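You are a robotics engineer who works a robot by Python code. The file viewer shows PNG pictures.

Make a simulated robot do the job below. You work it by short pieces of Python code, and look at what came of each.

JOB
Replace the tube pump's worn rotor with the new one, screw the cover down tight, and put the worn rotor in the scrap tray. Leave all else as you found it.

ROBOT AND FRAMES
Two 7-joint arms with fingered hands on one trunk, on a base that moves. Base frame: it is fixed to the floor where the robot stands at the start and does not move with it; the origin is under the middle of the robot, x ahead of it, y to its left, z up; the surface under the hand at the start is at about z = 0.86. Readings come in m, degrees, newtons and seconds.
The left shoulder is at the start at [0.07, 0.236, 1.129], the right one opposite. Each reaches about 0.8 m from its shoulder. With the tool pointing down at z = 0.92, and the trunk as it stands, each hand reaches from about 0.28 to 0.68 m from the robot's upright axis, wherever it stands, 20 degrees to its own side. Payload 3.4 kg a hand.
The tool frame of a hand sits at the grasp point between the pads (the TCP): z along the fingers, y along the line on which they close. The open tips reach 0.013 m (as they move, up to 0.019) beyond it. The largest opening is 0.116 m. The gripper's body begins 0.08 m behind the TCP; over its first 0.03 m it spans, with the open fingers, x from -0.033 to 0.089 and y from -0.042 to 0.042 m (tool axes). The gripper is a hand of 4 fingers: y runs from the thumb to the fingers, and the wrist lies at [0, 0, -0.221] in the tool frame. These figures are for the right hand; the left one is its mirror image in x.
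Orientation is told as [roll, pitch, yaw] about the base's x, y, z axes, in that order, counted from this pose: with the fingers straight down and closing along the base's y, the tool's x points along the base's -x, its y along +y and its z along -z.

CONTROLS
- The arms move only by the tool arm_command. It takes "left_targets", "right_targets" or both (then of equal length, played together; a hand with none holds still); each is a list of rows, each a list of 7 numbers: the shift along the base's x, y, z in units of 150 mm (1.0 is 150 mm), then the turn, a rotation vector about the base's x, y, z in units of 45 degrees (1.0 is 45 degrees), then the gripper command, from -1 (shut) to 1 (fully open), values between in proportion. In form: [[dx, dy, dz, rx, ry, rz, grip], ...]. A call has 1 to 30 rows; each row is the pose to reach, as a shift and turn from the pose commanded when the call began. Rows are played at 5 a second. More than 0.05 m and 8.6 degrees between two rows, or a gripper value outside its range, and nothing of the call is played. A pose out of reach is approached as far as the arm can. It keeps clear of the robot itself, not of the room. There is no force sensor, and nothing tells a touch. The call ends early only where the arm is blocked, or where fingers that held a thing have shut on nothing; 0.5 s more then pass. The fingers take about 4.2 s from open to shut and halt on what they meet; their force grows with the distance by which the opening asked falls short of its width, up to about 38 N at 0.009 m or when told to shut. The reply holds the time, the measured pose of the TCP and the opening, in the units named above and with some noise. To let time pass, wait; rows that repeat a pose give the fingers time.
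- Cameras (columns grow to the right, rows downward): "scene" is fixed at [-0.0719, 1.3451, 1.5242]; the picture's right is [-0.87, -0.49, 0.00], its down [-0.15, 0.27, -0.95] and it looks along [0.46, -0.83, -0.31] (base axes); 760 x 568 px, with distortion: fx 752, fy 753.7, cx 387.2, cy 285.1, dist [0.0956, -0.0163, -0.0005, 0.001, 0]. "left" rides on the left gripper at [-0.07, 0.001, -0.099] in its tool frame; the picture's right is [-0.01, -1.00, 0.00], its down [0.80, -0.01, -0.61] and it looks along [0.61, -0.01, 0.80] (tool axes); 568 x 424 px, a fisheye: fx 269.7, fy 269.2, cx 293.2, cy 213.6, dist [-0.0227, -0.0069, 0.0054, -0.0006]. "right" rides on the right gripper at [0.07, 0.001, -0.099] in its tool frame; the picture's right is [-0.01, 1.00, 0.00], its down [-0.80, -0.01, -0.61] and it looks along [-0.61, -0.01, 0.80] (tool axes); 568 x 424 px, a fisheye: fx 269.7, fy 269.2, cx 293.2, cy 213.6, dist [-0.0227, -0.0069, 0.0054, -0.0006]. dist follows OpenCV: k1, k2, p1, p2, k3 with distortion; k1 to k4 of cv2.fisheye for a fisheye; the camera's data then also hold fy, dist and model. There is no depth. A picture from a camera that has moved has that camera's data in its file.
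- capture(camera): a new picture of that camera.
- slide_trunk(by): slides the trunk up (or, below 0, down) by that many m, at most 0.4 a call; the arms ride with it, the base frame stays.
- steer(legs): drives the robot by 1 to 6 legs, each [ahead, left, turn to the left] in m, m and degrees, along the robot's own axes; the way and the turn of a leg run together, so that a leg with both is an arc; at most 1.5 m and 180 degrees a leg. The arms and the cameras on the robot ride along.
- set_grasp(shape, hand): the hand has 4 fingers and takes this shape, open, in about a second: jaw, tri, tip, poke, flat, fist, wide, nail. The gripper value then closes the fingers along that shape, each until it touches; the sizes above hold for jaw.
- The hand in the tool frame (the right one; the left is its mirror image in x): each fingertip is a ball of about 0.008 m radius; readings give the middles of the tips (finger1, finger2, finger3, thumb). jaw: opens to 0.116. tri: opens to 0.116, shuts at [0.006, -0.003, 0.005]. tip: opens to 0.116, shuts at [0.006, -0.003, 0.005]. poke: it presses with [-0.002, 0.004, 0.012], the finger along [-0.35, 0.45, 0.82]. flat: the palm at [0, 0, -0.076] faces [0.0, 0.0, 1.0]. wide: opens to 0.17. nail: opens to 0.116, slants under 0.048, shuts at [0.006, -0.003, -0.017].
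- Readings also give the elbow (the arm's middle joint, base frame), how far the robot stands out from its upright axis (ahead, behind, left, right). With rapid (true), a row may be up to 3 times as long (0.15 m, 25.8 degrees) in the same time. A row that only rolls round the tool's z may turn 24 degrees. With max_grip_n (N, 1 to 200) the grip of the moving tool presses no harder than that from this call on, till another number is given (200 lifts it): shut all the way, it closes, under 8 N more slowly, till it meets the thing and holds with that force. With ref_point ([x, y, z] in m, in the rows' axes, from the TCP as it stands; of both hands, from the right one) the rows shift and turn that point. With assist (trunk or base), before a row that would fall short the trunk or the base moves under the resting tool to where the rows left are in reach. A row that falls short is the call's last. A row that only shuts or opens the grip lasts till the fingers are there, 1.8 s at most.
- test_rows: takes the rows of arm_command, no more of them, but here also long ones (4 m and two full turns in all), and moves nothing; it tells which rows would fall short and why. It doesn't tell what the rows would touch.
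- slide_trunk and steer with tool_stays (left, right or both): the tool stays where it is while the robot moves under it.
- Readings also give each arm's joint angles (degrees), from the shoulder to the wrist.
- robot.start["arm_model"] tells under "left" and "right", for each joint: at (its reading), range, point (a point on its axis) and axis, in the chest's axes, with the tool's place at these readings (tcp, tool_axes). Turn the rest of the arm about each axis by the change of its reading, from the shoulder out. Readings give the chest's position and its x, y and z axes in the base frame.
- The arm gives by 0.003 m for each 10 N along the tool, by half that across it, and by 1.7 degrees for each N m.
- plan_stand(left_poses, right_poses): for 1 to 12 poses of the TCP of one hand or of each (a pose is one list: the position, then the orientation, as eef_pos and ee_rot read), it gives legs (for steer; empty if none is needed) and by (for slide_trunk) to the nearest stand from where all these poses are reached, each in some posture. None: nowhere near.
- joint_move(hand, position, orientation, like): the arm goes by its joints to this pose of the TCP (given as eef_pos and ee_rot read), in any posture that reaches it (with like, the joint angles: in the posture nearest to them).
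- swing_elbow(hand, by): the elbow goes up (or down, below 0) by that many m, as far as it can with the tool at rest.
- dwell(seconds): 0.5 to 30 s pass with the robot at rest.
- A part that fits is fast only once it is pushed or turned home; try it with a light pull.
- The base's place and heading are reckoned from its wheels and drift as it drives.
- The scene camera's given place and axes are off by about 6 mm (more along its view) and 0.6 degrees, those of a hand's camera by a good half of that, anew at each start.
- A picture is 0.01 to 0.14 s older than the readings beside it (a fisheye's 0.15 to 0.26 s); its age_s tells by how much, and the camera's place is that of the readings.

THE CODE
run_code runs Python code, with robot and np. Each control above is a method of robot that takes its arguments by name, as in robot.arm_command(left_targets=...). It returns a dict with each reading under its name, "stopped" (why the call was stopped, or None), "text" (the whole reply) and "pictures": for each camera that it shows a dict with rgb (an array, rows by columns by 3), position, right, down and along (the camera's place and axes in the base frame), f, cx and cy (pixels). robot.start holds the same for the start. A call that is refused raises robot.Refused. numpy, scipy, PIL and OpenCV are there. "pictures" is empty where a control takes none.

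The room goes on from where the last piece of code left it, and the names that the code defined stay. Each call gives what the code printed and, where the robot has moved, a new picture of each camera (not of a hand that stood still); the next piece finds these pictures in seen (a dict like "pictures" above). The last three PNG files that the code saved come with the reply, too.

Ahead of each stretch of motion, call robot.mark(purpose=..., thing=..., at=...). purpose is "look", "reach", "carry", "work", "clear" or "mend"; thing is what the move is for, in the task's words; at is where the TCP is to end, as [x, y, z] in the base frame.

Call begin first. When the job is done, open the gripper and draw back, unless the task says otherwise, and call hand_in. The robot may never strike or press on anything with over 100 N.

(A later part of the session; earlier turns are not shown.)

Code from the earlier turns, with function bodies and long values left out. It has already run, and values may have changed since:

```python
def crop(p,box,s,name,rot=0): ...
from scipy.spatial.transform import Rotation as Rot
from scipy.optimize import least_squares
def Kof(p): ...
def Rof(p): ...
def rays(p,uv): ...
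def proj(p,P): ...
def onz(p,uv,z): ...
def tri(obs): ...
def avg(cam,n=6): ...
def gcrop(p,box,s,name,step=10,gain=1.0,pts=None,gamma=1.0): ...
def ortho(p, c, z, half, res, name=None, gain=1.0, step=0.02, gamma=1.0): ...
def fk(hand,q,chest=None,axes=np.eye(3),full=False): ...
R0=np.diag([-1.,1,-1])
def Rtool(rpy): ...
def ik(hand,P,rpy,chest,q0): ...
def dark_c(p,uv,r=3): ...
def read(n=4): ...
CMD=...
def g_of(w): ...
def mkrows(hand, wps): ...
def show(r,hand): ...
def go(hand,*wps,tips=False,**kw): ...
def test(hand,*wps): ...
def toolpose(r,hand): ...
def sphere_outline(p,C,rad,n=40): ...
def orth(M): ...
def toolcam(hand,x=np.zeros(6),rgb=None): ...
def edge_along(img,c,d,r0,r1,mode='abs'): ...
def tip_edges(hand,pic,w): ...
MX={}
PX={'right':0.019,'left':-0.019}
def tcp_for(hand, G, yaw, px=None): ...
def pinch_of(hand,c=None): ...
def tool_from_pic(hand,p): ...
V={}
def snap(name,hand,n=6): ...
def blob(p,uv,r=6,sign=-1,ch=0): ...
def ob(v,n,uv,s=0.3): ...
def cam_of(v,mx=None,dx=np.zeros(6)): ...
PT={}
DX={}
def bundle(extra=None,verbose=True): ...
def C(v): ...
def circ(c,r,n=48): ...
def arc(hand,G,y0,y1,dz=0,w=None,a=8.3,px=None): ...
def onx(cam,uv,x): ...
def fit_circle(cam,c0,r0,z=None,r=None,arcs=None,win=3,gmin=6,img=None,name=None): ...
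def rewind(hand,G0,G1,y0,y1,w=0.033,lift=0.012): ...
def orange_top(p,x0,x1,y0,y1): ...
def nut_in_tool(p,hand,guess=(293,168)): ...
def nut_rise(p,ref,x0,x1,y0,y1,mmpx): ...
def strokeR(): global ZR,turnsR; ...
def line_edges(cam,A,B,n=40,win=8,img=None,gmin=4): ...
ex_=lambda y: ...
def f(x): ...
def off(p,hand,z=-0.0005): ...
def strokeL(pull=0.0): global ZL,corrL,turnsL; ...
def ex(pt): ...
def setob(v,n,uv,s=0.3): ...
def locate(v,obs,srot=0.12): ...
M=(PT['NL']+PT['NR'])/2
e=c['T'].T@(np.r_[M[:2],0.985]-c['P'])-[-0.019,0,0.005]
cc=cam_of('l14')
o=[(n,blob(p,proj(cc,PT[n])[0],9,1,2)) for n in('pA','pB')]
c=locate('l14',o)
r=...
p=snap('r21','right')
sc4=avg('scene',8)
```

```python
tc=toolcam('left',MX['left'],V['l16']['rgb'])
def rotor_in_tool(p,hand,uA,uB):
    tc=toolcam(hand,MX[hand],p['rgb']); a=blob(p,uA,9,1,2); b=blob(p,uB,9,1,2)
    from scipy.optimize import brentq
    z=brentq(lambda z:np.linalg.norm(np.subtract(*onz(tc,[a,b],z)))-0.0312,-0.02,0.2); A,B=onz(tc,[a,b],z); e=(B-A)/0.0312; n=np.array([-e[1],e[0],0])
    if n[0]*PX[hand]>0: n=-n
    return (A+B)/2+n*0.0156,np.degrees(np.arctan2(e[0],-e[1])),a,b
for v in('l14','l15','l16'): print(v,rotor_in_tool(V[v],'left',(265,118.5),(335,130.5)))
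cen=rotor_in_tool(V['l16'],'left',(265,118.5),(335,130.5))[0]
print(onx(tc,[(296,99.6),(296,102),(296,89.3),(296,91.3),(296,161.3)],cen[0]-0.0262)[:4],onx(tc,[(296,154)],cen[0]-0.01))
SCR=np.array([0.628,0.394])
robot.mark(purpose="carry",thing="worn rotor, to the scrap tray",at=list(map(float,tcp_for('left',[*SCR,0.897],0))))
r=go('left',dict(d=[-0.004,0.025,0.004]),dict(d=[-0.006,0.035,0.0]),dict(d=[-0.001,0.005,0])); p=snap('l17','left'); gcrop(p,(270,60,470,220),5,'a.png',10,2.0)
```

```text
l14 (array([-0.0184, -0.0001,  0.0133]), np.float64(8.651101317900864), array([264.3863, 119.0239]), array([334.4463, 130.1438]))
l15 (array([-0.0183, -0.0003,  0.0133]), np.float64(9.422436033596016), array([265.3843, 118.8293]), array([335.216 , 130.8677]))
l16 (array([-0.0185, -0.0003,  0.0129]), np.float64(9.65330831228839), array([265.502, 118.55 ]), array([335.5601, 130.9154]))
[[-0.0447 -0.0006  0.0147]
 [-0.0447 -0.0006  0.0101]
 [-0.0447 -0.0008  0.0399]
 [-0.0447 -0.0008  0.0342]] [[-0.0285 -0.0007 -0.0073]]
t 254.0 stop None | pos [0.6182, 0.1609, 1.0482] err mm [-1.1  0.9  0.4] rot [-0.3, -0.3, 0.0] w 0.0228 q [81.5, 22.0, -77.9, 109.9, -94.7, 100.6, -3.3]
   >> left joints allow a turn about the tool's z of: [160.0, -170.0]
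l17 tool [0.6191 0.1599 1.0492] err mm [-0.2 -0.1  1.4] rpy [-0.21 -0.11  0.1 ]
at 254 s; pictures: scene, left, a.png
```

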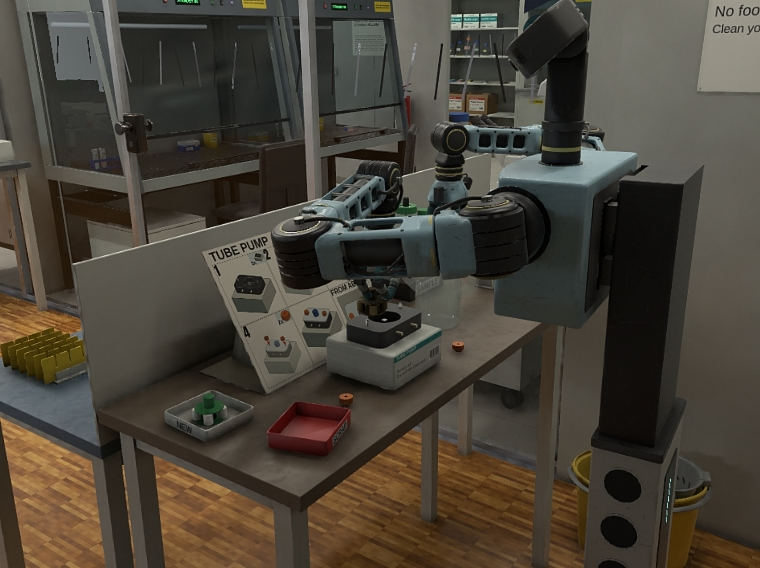

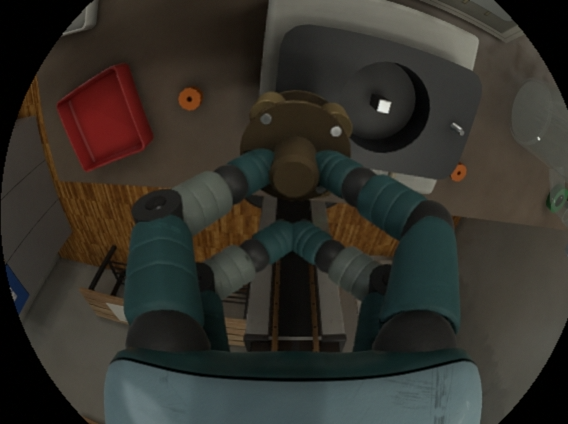

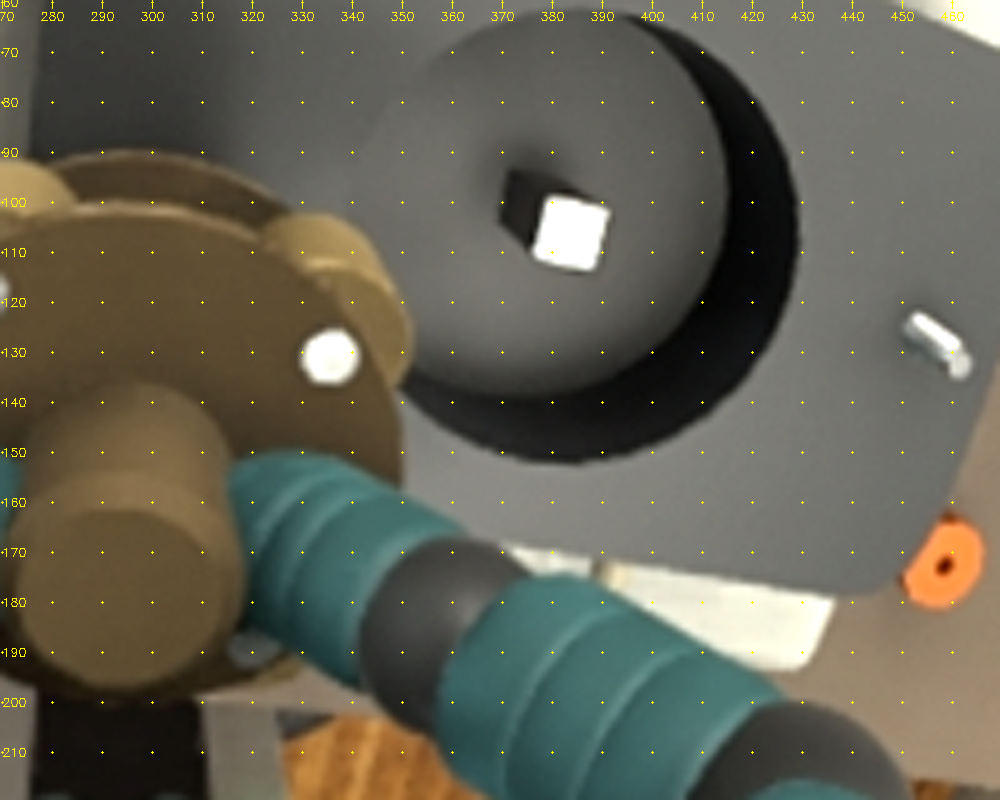

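```python
c=cam_of('l17')
rim=fit_circle(c,[*M[:2],0.974],0.0337,r=0.0337,arcs=[(150,340)],win=5); flo=fit_circle(c,[*M[:2],0.947],0.0337,r=0.0337,arcs=[(160,320)],win=5); print(rim[:3],flo[:3])
for z in (0.964,0.968):
    Q=onz(c,[(379,98.3),(391.5,100.7),(388.3,113.6),(375.8,111.8)],z); e=np.roll(Q,-1,0)-Q; print(z,Q.mean(0),np.linalg.norm(e,axis=1),(np.degrees(np.arctan2(e[:,1],e[:,0]))+45)%90-45)
print(onz(c,(461.3,132.3),0.9867))
print('shaft',tri([(c,(383.7,106.1)),(C('r19'),(286.7,292.3))]))
wp=[dict(p=tcp_for('left',[0.633,0.27,1.025],0),v=0.035),dict(p=tcp_for('left',[0.629,0.37,0.965],0),v=0.035),dict(p=tcp_for('left',[*SCR,0.93],0)),dict(p=tcp_for('left',[*SCR,0.908],0)),dict(d=[0,0,-0.008]),dict(d=[0,0,-0.004]),dict(d=[0,0,-0.002])]
test('left',*wp)
r=go('left',*wp,tips=True); p=snap('l18','left'); print(rotor_in_tool(p,'left',(265,118.5),(335,130.5)))
sc4=avg('scene',8); gcrop(sc4,(255,370,365,460),8,'c.png',gain=1.8)
```

```text
(array([0.6482, 0.0966, 0.9741]), 0.0337, 0.08) (array([0.6485, 0.0963, 0.9471]), 0.0337, 0.08)
0.964 [0.6474 0.0952 0.964 ] [0.0098 0.0103 0.0099 0.0106] [-3.9759 -6.086  -2.2086 -6.289 ]
0.968 [0.6483 0.0966 0.968 ] [0.0096 0.01   0.0096 0.0103] [-3.9759 -6.086  -2.2086 -6.289 ]
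[[0.6421 0.0386 0.9867]]
shaft (array([0.6488, 0.0963, 0.9675]), [0.0005, 0.0005])
14 every row is in reach
left fingertips at the last pose, as now bent (base frame): [[0.628, 0.406, 0.898], [0.59, 0.397, 0.9], [0.59, 0.388, 0.9], [0.628, 0.378, 0.899]]
t 257.2 stop None | pos [0.6084, 0.3952, 0.9015] err mm [-0.6  1.2  2.5] rot [-0.1, -0.3, 0.0] w 0.0223 q [61.0, 68.8, -83.2, 123.6, -110.3, 78.7, -33.7]
   >> left joints allow a turn about the tool's z of: [140.0, -210.0]
   tips [[-0.0193, 0.0131, 0.0018], [0.0188, 0.0043, -0.0006], [0.0192, -0.0056, -0.002], [-0.0194, -0.0155, 0.002]]
l18 tool [0.6079 0.3954 0.9013] err mm [-1.1  1.4  2.3] rpy [-0.07 -0.1   0.17]
(array([-0.0192,  0.0001,  0.0129]), np.float64(11.257068496527413), array([265.5642, 116.3289]), array([335.3515, 130.5491]))
at 257 s; pictures: scene, left, c.png
```

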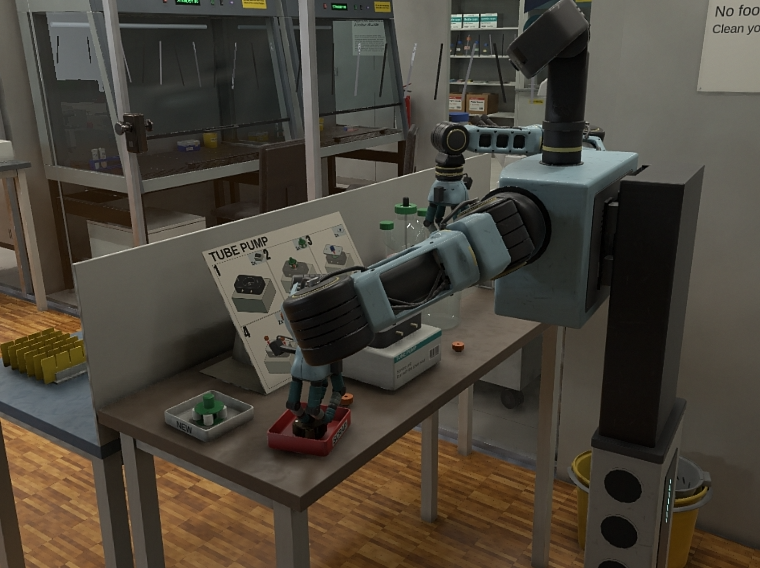

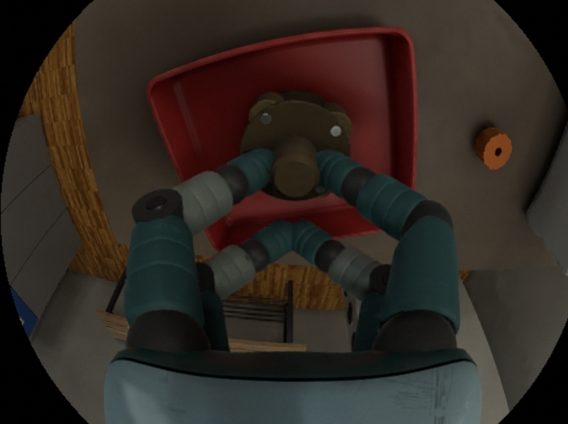

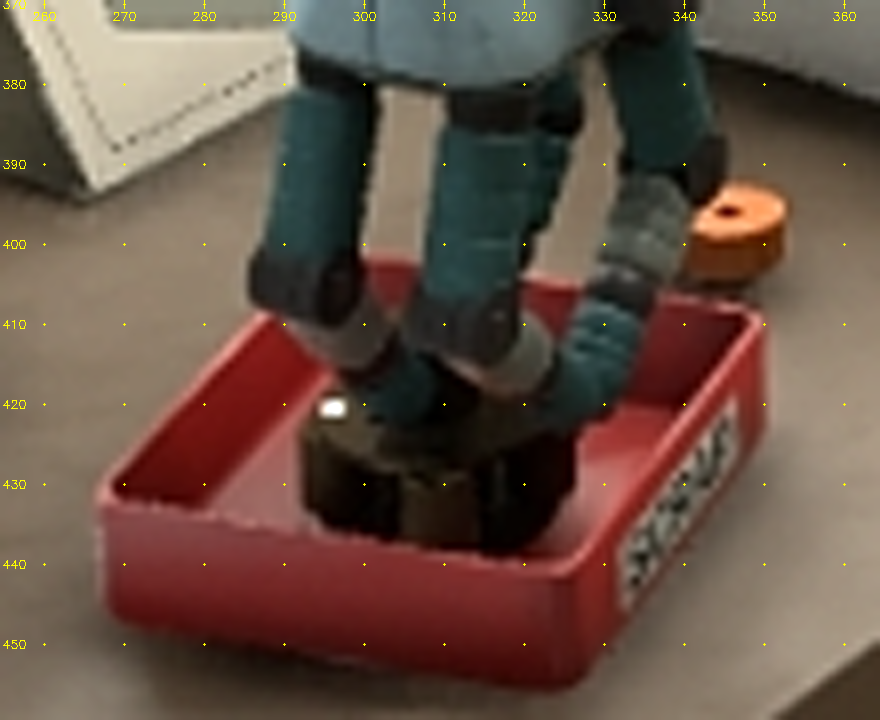

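```python
Q=onz(C('l1'),[(260.7,29.3),(281.7,32),(278.3,51),(258,48.3)],0.887); e=np.roll(Q,-1,0)-Q; NEW=Q.mean(0); print(NEW,np.linalg.norm(e,axis=1),(np.degrees(np.arctan2(e[:,1],e[:,0]))+45)%90-45)
robot.mark(purpose="clear",thing="worn rotor",at=list(map(float,CMD['left']['p']+[0,0,0.035])))
r=go('left',dict(w=0.032),dict(d=[0,0,0.008]),dict(d=[0,0,0.025]))
robot.mark(purpose="reach",thing="new rotor",at=list(map(float,tcp_for('left',[*NEW[:2],0.898],0))))
wp=[dict(p=tcp_for('left',[0.72,0.415,0.945],0),v=0.035),dict(p=tcp_for('left',[NEW[0]-0.015,NEW[1]-0.002,0.938],0)),dict(p=tcp_for('left',[NEW[0]-0.002,NEW[1],0.933],0)),dict(p=tcp_for('left',[*NEW[:2],0.932],0))]
test('left',*wp,dict(d=[0,0,-0.04]))
r=go('left',*wp); p=snap('l19','left'); gcrop(p,(200,50,390,200),6,'a.png',10,2.0)
```

```text
[0.8174 0.4369 0.887 ] [0.0312 0.031  0.0306 0.0309] [-9.7643 -9.1542 -9.8977 -8.0719]
t 259.7 stop None | pos [0.6109, 0.3943, 0.9337] err mm [1.9 0.3 1.7] rot [-0.2, -0.2, 0.0] w 0.0316 q [63.8, 70.0, -80.4, 125.8, -106.1, 82.8, -33.8]
   >> left joints allow a turn about the tool's z of: [140.0, -200.0]
10 every row is in reach
left fingertips at the last pose, as now bent (base frame): [[0.817, 0.46, 0.893], [0.779, 0.46, 0.893], [0.779, 0.412, 0.893], [0.817, 0.412, 0.893]]
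t 261.8 stop None | pos [0.7958, 0.4351, 0.9395] err mm [-2.6 -1.8  2.5] rot [-0.2, -0.1, 0.0] w 0.0314 q [72.9, 44.8, -78.7, 73.5, -101.2, 85.5, -61.9]
   >> left joints allow a turn about the tool's z of: [110.0, -230.0]
l19 tool [0.7974 0.4367 0.9394] err mm [-1.  -0.2  2.4] rpy [-0.15  0.06  0.  ]
at 262 s; pictures: scene, left, a.png
```

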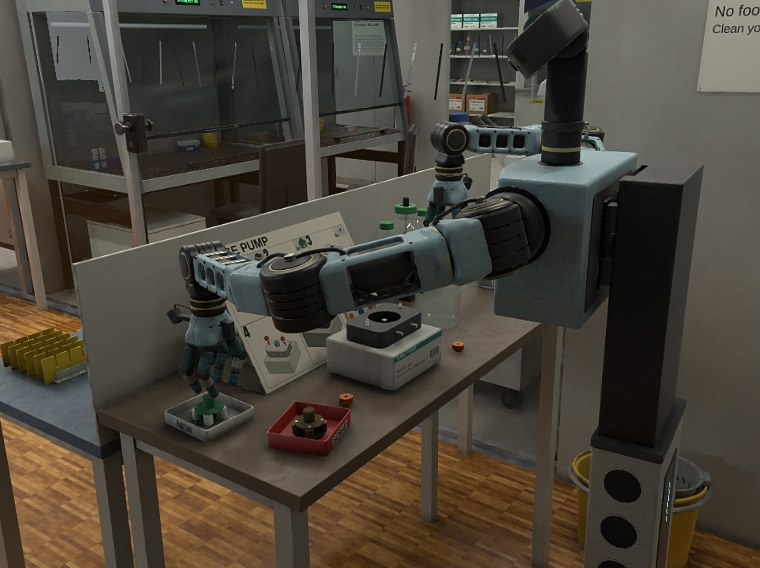

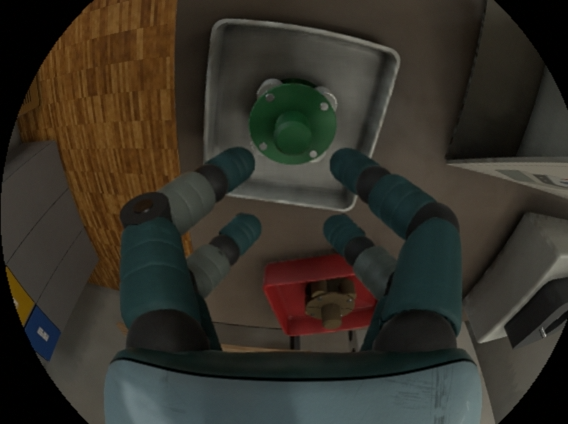

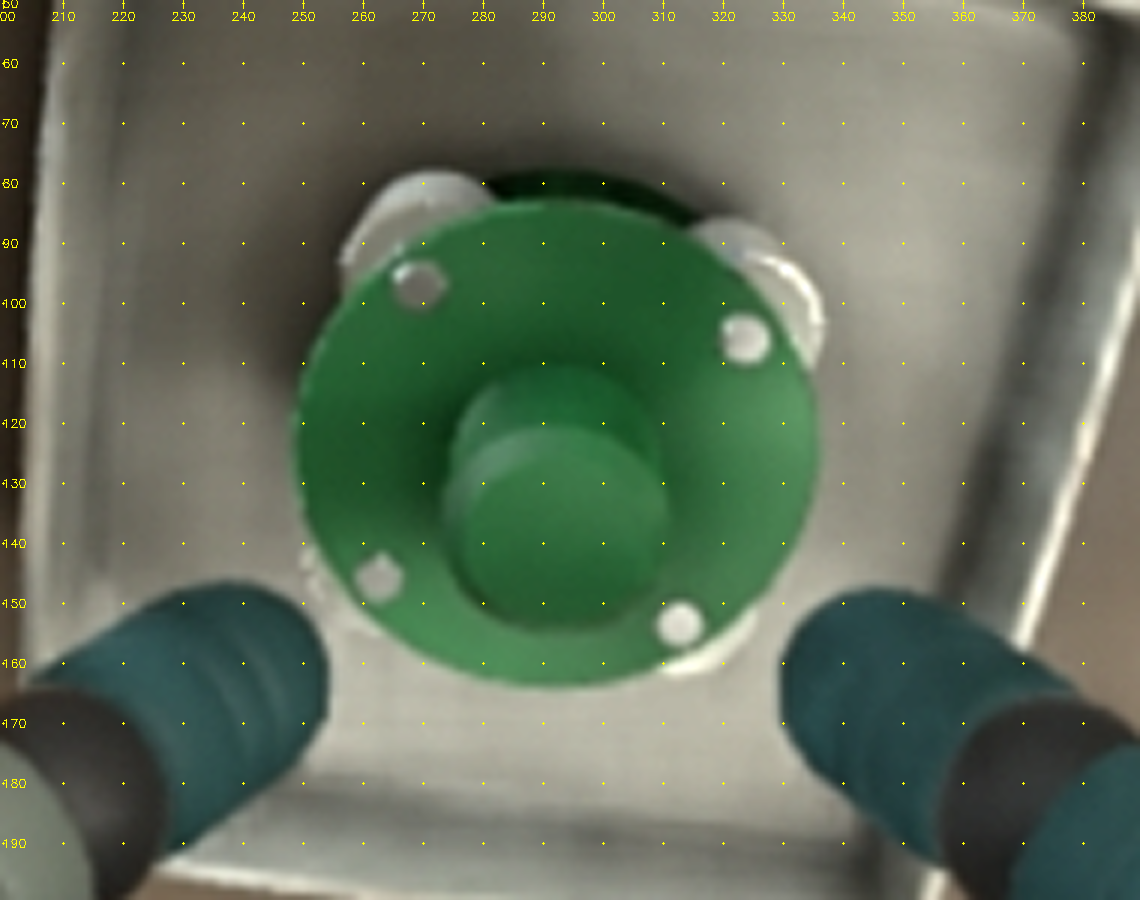

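```python
def rotor_fit(p,uvs,hand='left'):
    tc=toolcam(hand,MX[hand]); h=0.0156; L=np.array([[-h,h,0],[-h,-h,0],[h,-h,0],[h,h,0]]); idx=[i for i,u in enumerate(uvs) if u is not None]; U=np.array([uvs[i] for i in idx])
    f=lambda x:(proj(tc,x[:3]+Rot.from_euler('z',x[3],degrees=True).apply(L[idx]))-U).ravel()
    s=least_squares(f,[-0.019,0,0.03,5],x_scale=[1e-3,1e-3,1e-3,1]); return s.x,s.fun.round(1)
x,res=rotor_fit(p,[(269.4,97),(323.7,106),(312.8,153.4),(262.6,145.7)]); print(x,res)
# want the pin plane 0.0165 below the TCP
d=Rtool([0,0,0])@(x[:3]-[-0.019,0,0.0165]); print(d)
r=go('left',dict(d=d*[1,1,0.55]),dict(d=[0,0,d[2]*0.33]),dict(d=[0,0,d[2]*0.10]),dict(d=[0,0,d[2]*0.02])); p=snap('l20','left'); gcrop(p,(200,70,390,220),6,'a.png',10,2.0)
def pins_pred(x,hand='left'):
    h=0.0156; L=np.array([[-h,h,0],[-h,-h,0],[h,-h,0],[h,h,0]]); return proj(toolcam(hand,MX[hand]),x[:3]+Rot.from_euler('z',x[3],degrees=True).apply(L))
U=[blob(p,u,7,1,0) for u in pins_pred(np.array([-0.019,0,0.0165,x[3]]))]; print(U); print(rotor_fit(p,U[:3]+[None]))
```

```text
[-0.02    0.001   0.0523  9.0974] [ 0.1 -0.  -0.1 -0.1 -0.   0.1 -0.   0.1]
[ 0.001   0.001  -0.0358]
t 263.4 stop None | pos [0.7986, 0.4371, 0.9036] err mm [-0.8 -0.8  2.4] rot [-0.2, -0.2, 0.0] w 0.0314 q [69.7, 42.7, -79.8, 69.6, -102.6, 81.1, -63.4]
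   >> left joints allow a turn about the tool's z of: [110.0, -240.0]
l20 tool [0.8004 0.4381 0.9038] err mm [1.  0.2 2.6] rpy [-0.14 -0.    0.13]
[array([263.071, 118.1  ]), array([334.724 , 131.0483]), array([320.1514, 192.1702]), array([256.2562, 184.5408])]
(array([-0.02  ,  0.0003,  0.0083,  9.3481]), array([-0.4,  0.5,  1. ,  0. , -0.6, -0.7]))
at 263 s; pictures: scene, left, a.png
```

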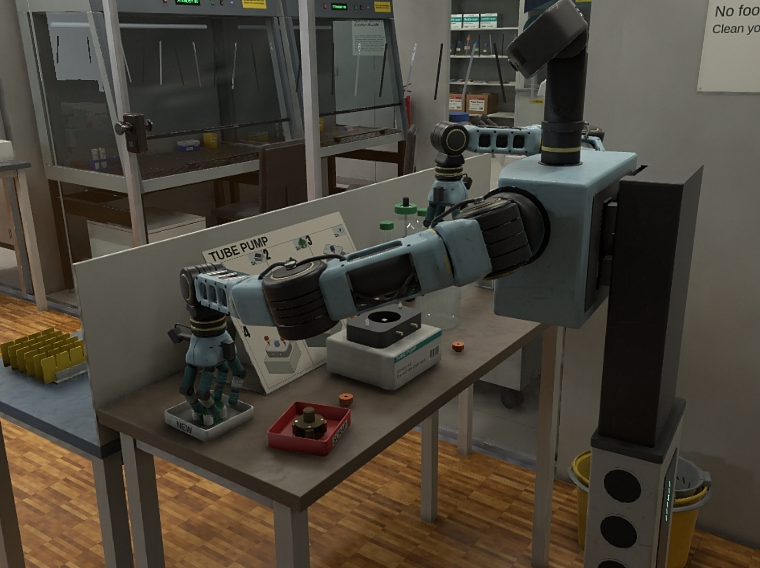

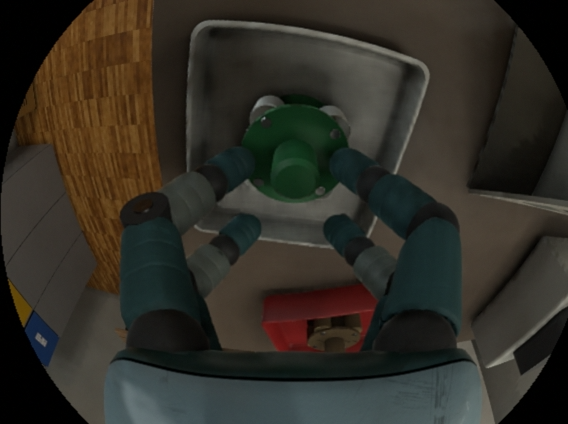

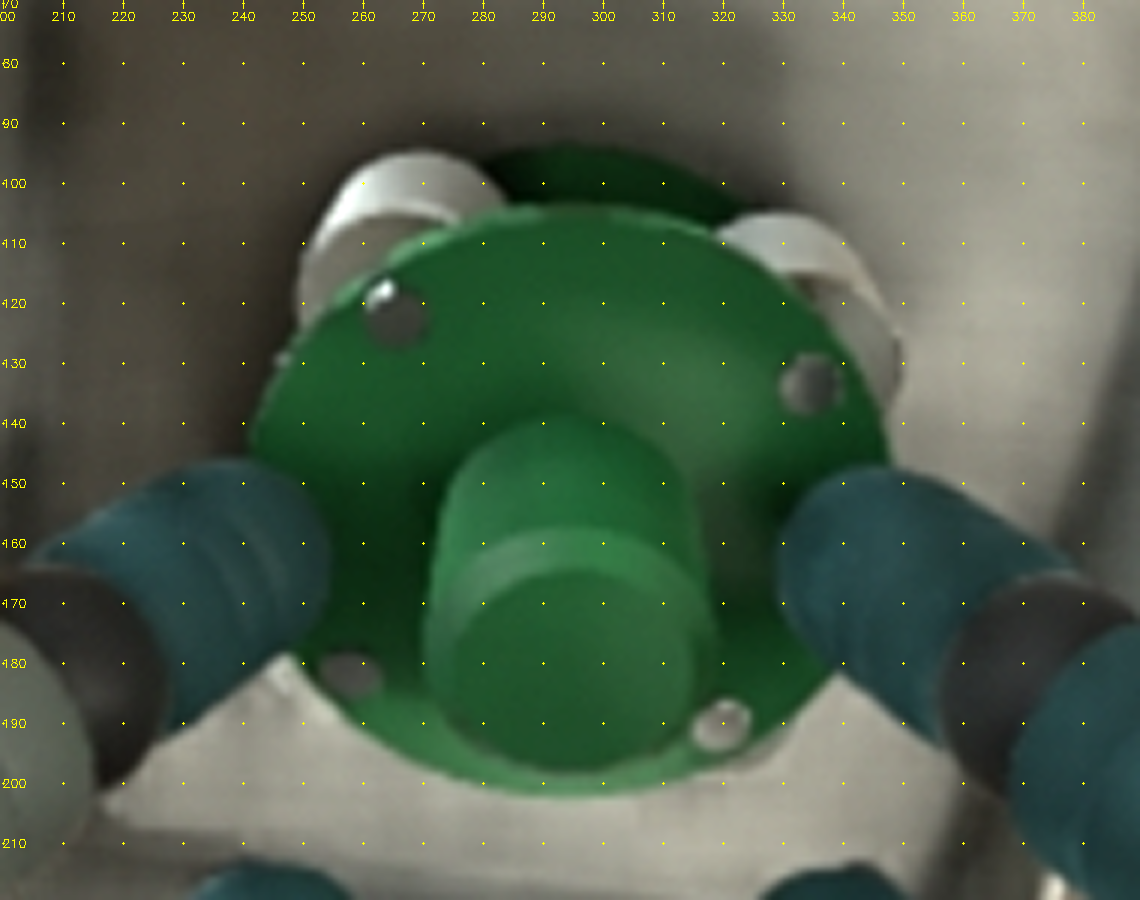

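```python
print(rotor_fit(p,[(265.4,121.7),(334.7,133.5),(319.7,190.3),(258,182)]))
def grey(p):
    a=p['rgb'].astype(float); g=np.clip(1-(a[...,1]-(a[...,0]+a[...,2])/2)/(a[...,1]+3)*2.2,0,1)*255; return dict(rgb=np.dstack([g,g,g]))
U=[blob(grey(p),u,8,1,0) for u in [(265.4,121.7),(334.7,133.5),(319.7,190.3),(258,182)]]; print(U,rotor_fit(p,U))
tc=toolcam('left',MX['left'],p['rgb'])
print(fit_circle(tc,[-0.018,0,-0.0075],0.008,z=-0.0075,win=2,gmin=1)[:3])
```

```text
(array([-0.0167, -0.0004,  0.0141,  8.9501]), array([ 0.1,  0.2, -0.1, -0.2,  0.1,  0.3, -0.1, -0.3]))
[array([264.3024, 120.4982]), array([334.4134, 133.5812]), array([322.185 , 195.8811]), array([252.4063, 186.8502])] (array([-0.0198,  0.0002,  0.0051,  9.1694]), array([-2.4,  0.9,  2.5,  0.4, -1.7, -0.4,  1.6, -1.1]))
(array([-0.017 , -0.0004, -0.0075]), np.float64(0.008270254589656372), 0.16)
at 263 s; pictures: none, as the robot has not moved
```

```python
r=go('left',dict(d=[-0.0022,-0.0002,0.0008],w=0.027),dict(w=0.006,n=2),tips=True); p=snap('l21','left'); gcrop(p,(200,70,390,220),6,'a.png',10,2.0)
robot.mark(purpose="carry",thing="new rotor, to the pump's shaft",at=list(map(float,tcp_for('left',[*M[:2],0.982],0))))
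r=go('left',dict(d=[0,0,0.005]),dict(d=[0,0,0.012]),dict(d=[0,0,0.018]),dict(d=[-0.004,-0.004,0.012]),tips=True); p=snap('l22','left'); gcrop(p,(200,70,390,220),6,'b.png',10,2.0)
```

```text
t 265.1 stop None | pos [0.7957, 0.4373, 0.903] err mm [-1.5 -0.4  1. ] rot [-0.2, -0.2, 0.0] w 0.0169 q [69.6, 43.3, -79.8, 70.6, -102.6, 81.2, -62.9]
   >> left joints allow a turn about the tool's z of: [110.0, -240.0]
   tips [[-0.0186, 0.015, 0.0038], [0.0192, 0.0044, 0.0], [0.0187, -0.0046, 0.0012], [-0.0191, -0.0144, 0.0021]]
l21 tool [0.7961 0.4388 0.9032] err mm [-1.1  1.1  1.2] rpy [0.01 0.15 0.12]
t 266.5 stop None | pos [0.7922, 0.4348, 0.9502] err mm [-1.   1.1  1.2] rot [-0.1, -0.2, 0.0] w 0.0168 q [73.5, 45.9, -78.1, 76.2, -101.1, 86.8, -60.5]
   >> left joints allow a turn about the tool's z of: [110.0, -230.0]
   tips [[-0.0186, 0.0138, 0.0033], [0.0192, 0.0044, 0.0], [0.0187, -0.0046, 0.0012], [-0.0191, -0.0144, 0.0021]]
l22 tool [0.792  0.4334 0.949 ] err mm [-1.2 -0.4 -0. ] rpy [-0.1  -0.02  0.14]
at 266 s; pictures: scene, left, a.png, b.png
```

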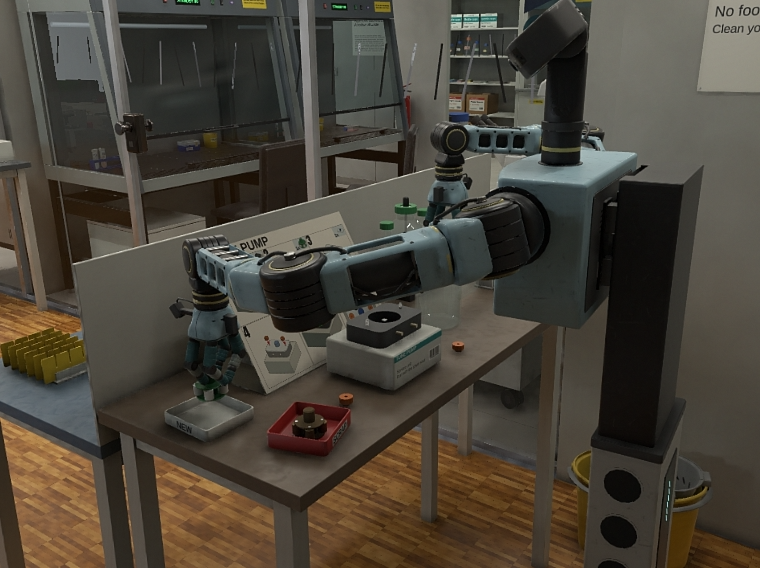

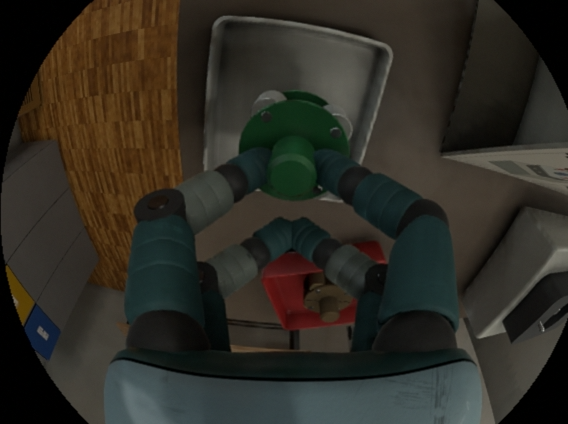

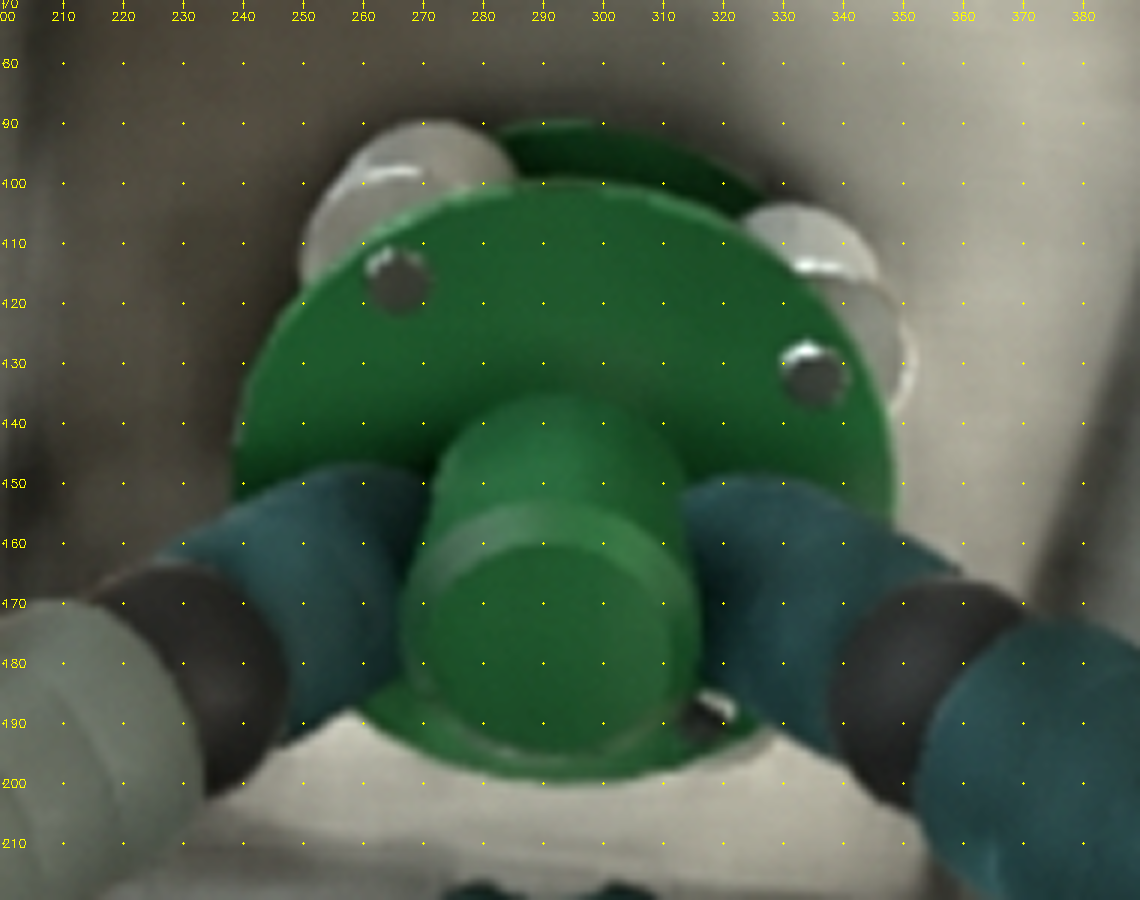

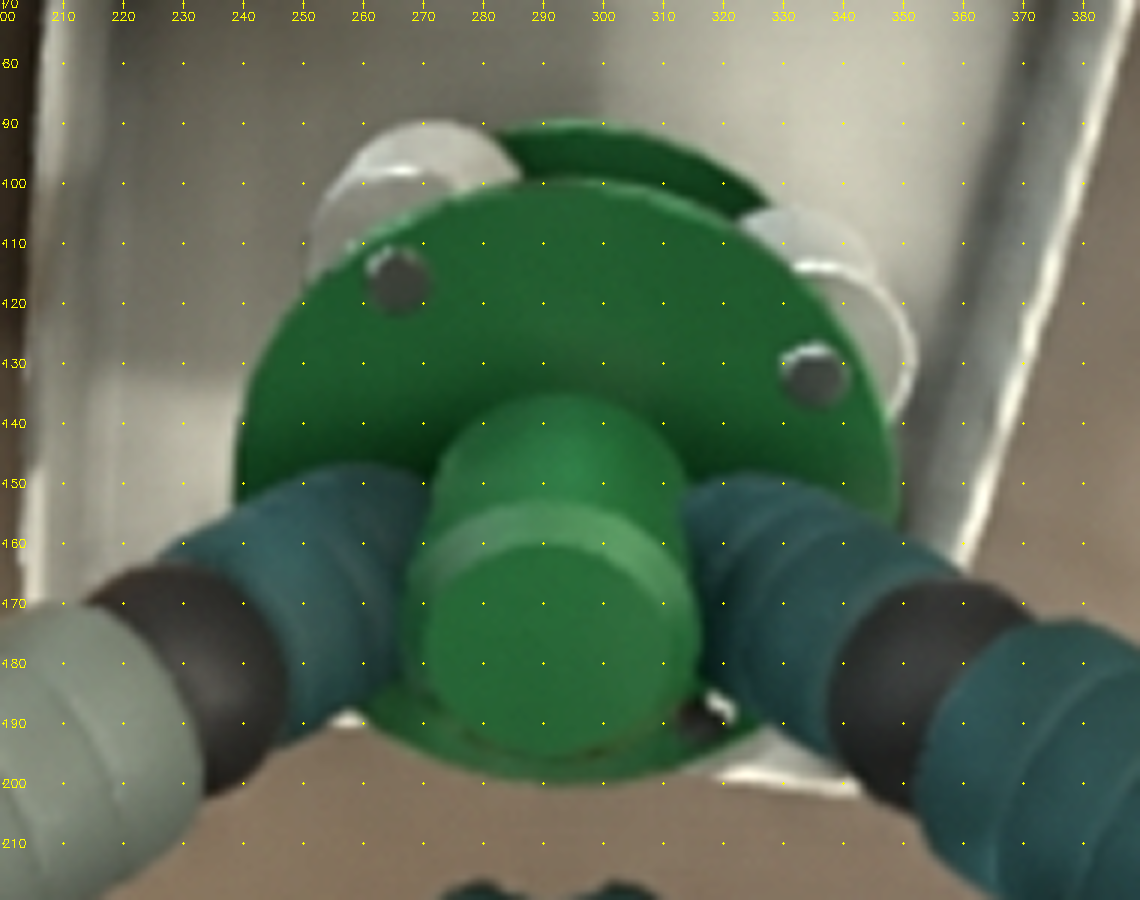

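```python
x,res=rotor_fit(V['l22'],[(265.8,116.3),(335.2,131.9),(317,189),None]); print(x,res)
dv=PT['NL']-PT['NR']; PY=np.degrees(np.arctan2(dv[1],dv[0]))-90; yw=PY+x[3]; print(PY,yw)
wp=[dict(p=tcp_for('left',[0.73,0.37,1.0],2),yaw=2,v=0.03),dict(p=tcp_for('left',[0.66,0.22,1.038],5),yaw=5,v=0.03),dict(p=tcp_for('left',[M[0],M[1]+0.02,1.036],yw),yaw=yw,v=0.027),dict(p=tcp_for('left',[M[0],M[1]+0.004,1.028],yw)),dict(p=tcp_for('left',[M[0],M[1]+0.001,1.02],yw)),dict(d=[0,0,-0.003]),dict(d=[0,0,-0.001])]
test('left',*wp)
r=go('left',*wp,tips=True); p=snap('l23','left'); gcrop(p,(170,55,420,220),5,'a.png',10,2.0)
p=snap('r22','right'); gcrop(p,(240,250,340,350),8,'b.png',10,2.2)
sc4=avg('scene',8); gcrop(sc4,(340,265,430,355),8,'c.png',gain=1.6)
```

```text
[-0.0189  0.0003  0.0131 12.1512] [ 0.1  0.1  0.1 -0.3 -0.2  0.1]
-5.859095919286872 6.292128691705514
19 every row is in reach
left fingertips at the last pose, as now bent (base frame): [[0.647, 0.107, 1.019], [0.61, 0.094, 1.021], [0.611, 0.085, 1.02], [0.65, 0.079, 1.019]]
t 271.3 stop None | pos [0.629, 0.0907, 1.0221] err mm [-1.  -0.8  1.1] rot [0.1, -0.3, 6.2] w 0.0168 q [80.5, 7.8, -81.8, 95.8, -99.2, 97.7, 2.9]
   >> left joints allow a turn about the tool's z of: [170.0, -170.0]
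   tips [[-0.0186, 0.0138, 0.0033], [0.0192, 0.0044, 0.0], [0.0187, -0.0046, 0.0012], [-0.0191, -0.0144, 0.0021]]
l23 tool [0.6284 0.091  1.0229] err mm [-1.6 -0.5  1.9] rpy [ 0.02 -0.24  6.33]
r22 tool [ 0.6194 -0.1401  1.0867] err mm [-0.6 -0.1  1.7] rpy [ 0.17 -0.33 84.34]
at 271 s; pictures: scene, left, a.png, b.png, c.png
```

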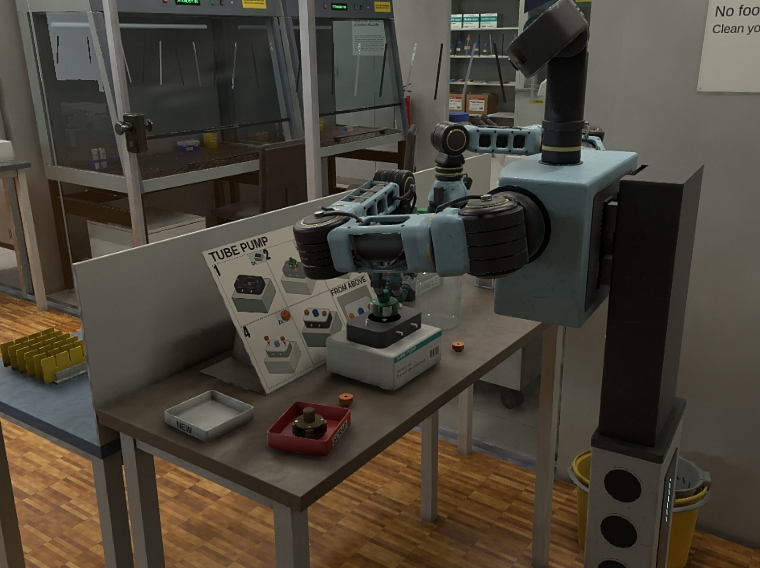

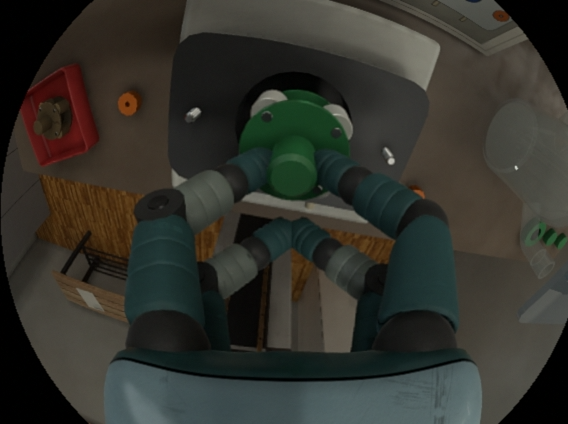

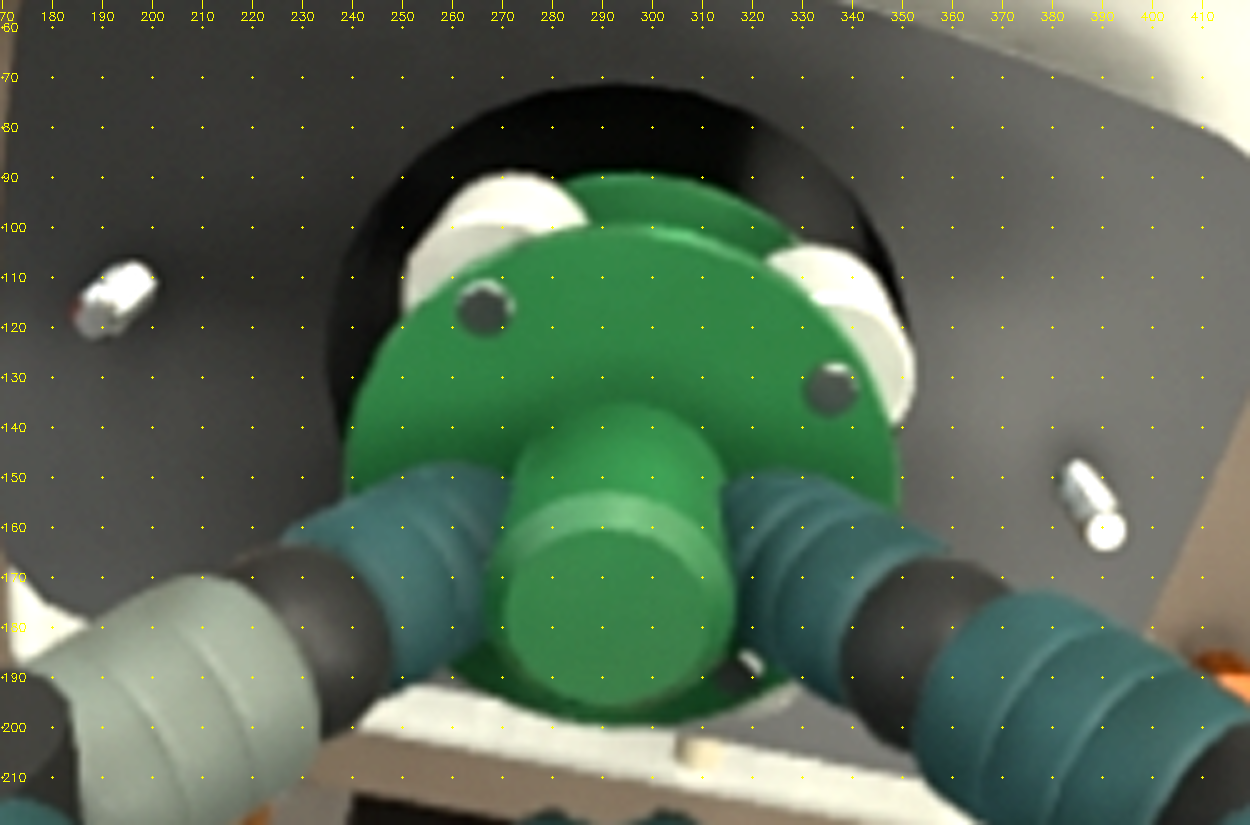

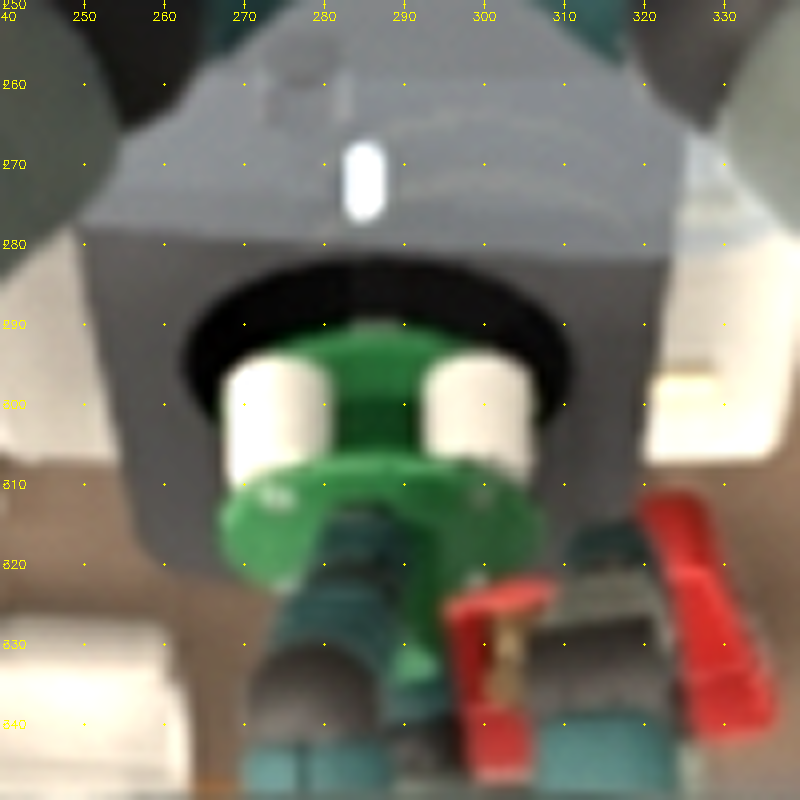

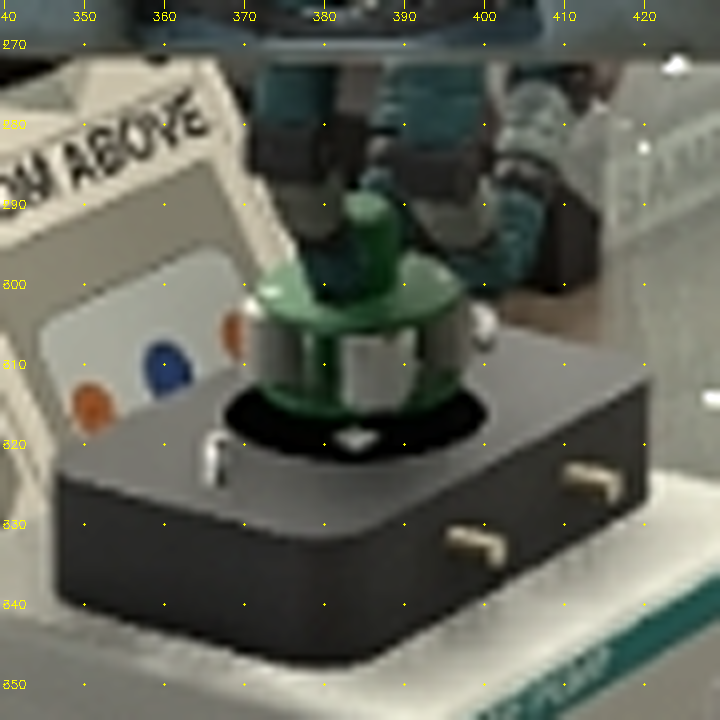

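```python
def circ_edges(cam,c,r,arcs,win=2.5,gmin=4,img=None,Rm=np.eye(3),step=3.):
    img=cam['rgb'] if img is None else img; th=np.radians(np.concatenate([np.arange(a,b,step) for a,b in arcs])); u=np.c_[np.cos(th),np.sin(th),0*th]@Rm.T
    E=[]
    for a,b in zip(proj(cam,c+r*u),proj(cam,c+r*1.05*u)):
        xy,g=edge_along(img,a,(b-a)/np.linalg.norm(b-a),-win,win)
        if g>gmin: E.append(xy)
    return np.array(E)
def circ_res(cam,E,c,r,n=np.array([0,0,1.])):
    d=rays(cam,E); t=((c-cam['position'])@n)/(d@n); return np.linalg.norm(cam['position']+d*t[:,None]-c,axis=1)-r
# rim model from l12 (pose known from the old rotor's pins and the studs)
c=C('l12'); E=circ_edges(c,np.r_[M[:2],0.974],0.0337,[(-100,100),(150,210)])
s=least_squares(lambda x:circ_res(c,E,np.r_[M[:2],x[0]],x[1])*1e3,[0.974,0.0337],x_scale=1e-3); RIM=s.x; print(RIM,s.fun.std())
def locate_pump(v,obs,arcs,win=3):
    P3=np.array([PT[o[0]] for o in obs]); U=np.array([o[1] for o in obs],float); x=np.zeros(6); E=None
    for it in range(3):
        def f(x):
            c=cam_of(v,None,x); return np.r_[((proj(c,P3)-U)/0.4).ravel(),x[:3]/0.003,x[3:]/np.radians(0.12),[] if E is None else circ_res(c,E,np.r_[M[:2],RIM[0]],RIM[1])/0.0006]
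        s=least_squares(f,x,x_scale=1e-3,loss='soft_l1'); x=s.x; E=circ_edges(cam_of(v,None,x),np.r_[M[:2],RIM[0]],RIM[1],arcs,win)
    DX[v]=x; c=C(v); print(v,'true tool',c['P'],'-cmd mm',((c['P']-V[v]['cmd']['p'])*1000).round(1),'rpy',Rot.from_matrix(c['T']@R0.T).as_euler('xyz',degrees=True).round(2),'res',(s.fun[:len(U)*2]*0.4).round(1),np.abs(s.fun[len(U)*2+6:]).mean().round(2)); return c
c=locate_pump('l23',[('sL',(188.6,118)),('sR',(390.6,160.7))],[(-45,95)])
x,res=rotor_fit(V['l23'],[(266.7,116.1),(335.8,132.3),(317.3,189),None]); print(x,res)
for v,x0 in (('l20',[-0.0167,-0.0004,0.0141]),('l23',x[:3])):
    tc=toolcam('left',MX['left'],V[v]['rgb']); x0=np.array(x0)
    print(v,'knobtop',fit_circle(tc,x0-[0,0,0.0215],0.0083,z=x0[2]-0.0215,arcs=[(0,360)],win=2,gmin=1.5)[:3])
    print('  disc',fit_circle(tc,x0+[0,0,0.001],0.0261,z=x0[2]+0.001,arcs=[(-35,25),(90,125),(180,200),(265,280)],win=2.5)[:3])
    print('  low',fit_circle(tc,x0+[0,0,0.0255],0.0261,z=x0[2]+0.0255,arcs=[(170,215)],win=3)[:3])
    E=circ_edges(tc,x0+[0,0,0.0255],0.0261,[(168,214)],3,step=2); s=least_squares(lambda y:circ_res(tc,E,np.r_[y,x0[2]+0.0255],0.0261)*1e3,x0[:2],x_scale=1e-3); print('  low fixed r',s.x,s.fun.std())
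B=c['P']+c['T']@np.r_[s.x,x[2]+0.0255]; print('bottom',B,'offset mm',(B[:2]-M[:2])*1000,'top',(c['P']+c['T']@x[:3])[:2]*1000-M[:2]*1000,'yaw',Rot.from_matrix(c['T']@R0.T).as_euler('xyz',degrees=True)[2]-x[3])
```

```text
[0.9728 0.034 ] 0.2933527932317354
l23 true tool [0.6293 0.09   1.0221] -cmd mm [-0.7 -1.5  1.1] rpy [ 0.02 -0.25  6.35] res [ 0.1  0.5 -0.2  0.2] 0.19
[-0.0188  0.      0.0133 12.5243] [ 0.1  0.2  0.1 -0.4 -0.2  0.2]
l20 knobtop (array([-0.0162, -0.0006, -0.0074]), np.float64(0.007986354750504333), 0.07)
  disc (array([-0.0169, -0.0005,  0.0151]), np.float64(0.02613189731936229), 0.07)
  low (array([-0.0194, -0.0005,  0.0396]), np.float64(0.02308651436663191), 0.03)
  low fixed r [-0.0165  0.0001] 0.12294886079051619
l23 knobtop (array([-0.0187,  0.    , -0.0082]), np.float64(0.008754558721420653), 0.21)
  disc (array([-0.0188, -0.0001,  0.0143]), np.float64(0.026098968801786648), 0.08)
  low (array([-0.0174, -0.0005,  0.0388]), np.float64(0.027659970835734494), 0.05)
  low fixed r [-0.019  -0.0007] 0.042111254216130455
bottom [0.6484 0.0914 0.9834] offset mm [-0.5247 -1.1641] top [-0.8392 -0.484 ] yaw -6.1751163635910595
at 271 s; pictures: none, as the robot has not moved
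```

```python
def rotor_state(v,studs=None):
    p=V[v]; c0=cam_of(v)
    if studs is None: studs=[('sR',blob(p,proj(c0,PT['sR'])[0],6,1,None))]
    c=locate_pump(v,studs,[(-30,80)],win=4); tc=toolcam('left',MX['left'],p['rgb']); x0=np.array([-0.0188,0,0.0133])
    E=circ_edges(tc,x0+[0,0,0.0255],0.0261,[(170,212)],4,step=2); s=least_squares(lambda y:circ_res(tc,E,np.r_[y,x0[2]+0.0255],0.0261)*1e3,x0[:2],x_scale=1e-3)
    D=fit_circle(tc,x0+[0,0,0.001],0.0261,r=0.0261,arcs=[(-35,25),(90,125),(180,200),(265,280)],win=3)[0]
    B=c['P']+c['T']@np.r_[s.x,x0[2]+0.0255]; Tp=c['P']+c['T']@D
    print('bottom z',round(B[2],4),'offset mm',((B[:2]-M[:2])*1000).round(2),'top',((Tp[:2]-M[:2])*1000).round(2),round(Tp[2],4),'in tool',D,s.x); return B,Tp
r=go('left',dict(d=[0.0007,0.0011,-0.006],yaw=6.7),dict(d=[0,0,-0.005]),dict(d=[0,0,-0.002]),dict(d=[0,0,-0.0005])); p=snap('l24','left'); gcrop(p,(170,55,420,220),5,'a.png',10,2.0)
rotor_state('l24')
```

```text
t 272.4 stop None | pos [0.6296, 0.0921, 1.0092] err mm [-1.1 -0.5  1.7] rot [0.1, -0.3, 6.7] w 0.0168 q [79.4, 8.3, -83.0, 95.7, -100.3, 96.4, 3.0]
   >> left joints allow a turn about the tool's z of: [170.0, -170.0]
l24 tool [0.6297 0.0931 1.009 ] err mm [-1.   0.5  1.5] rpy [ 0.14 -0.18  6.83]
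l24 true tool [0.6307 0.0919 1.01  ] -cmd mm [-0.  -0.7  2.5] rpy [ 0.11 -0.19  6.74] res [-0.4  0.9] 0.18
bottom z 0.9712 offset mm [0.8  1.04] top [0.64 1.45] 0.9959 in tool [-0.0189 -0.0002  0.0141] [-0.019  -0.0006]
at 272 s; pictures: scene, left, a.png
```

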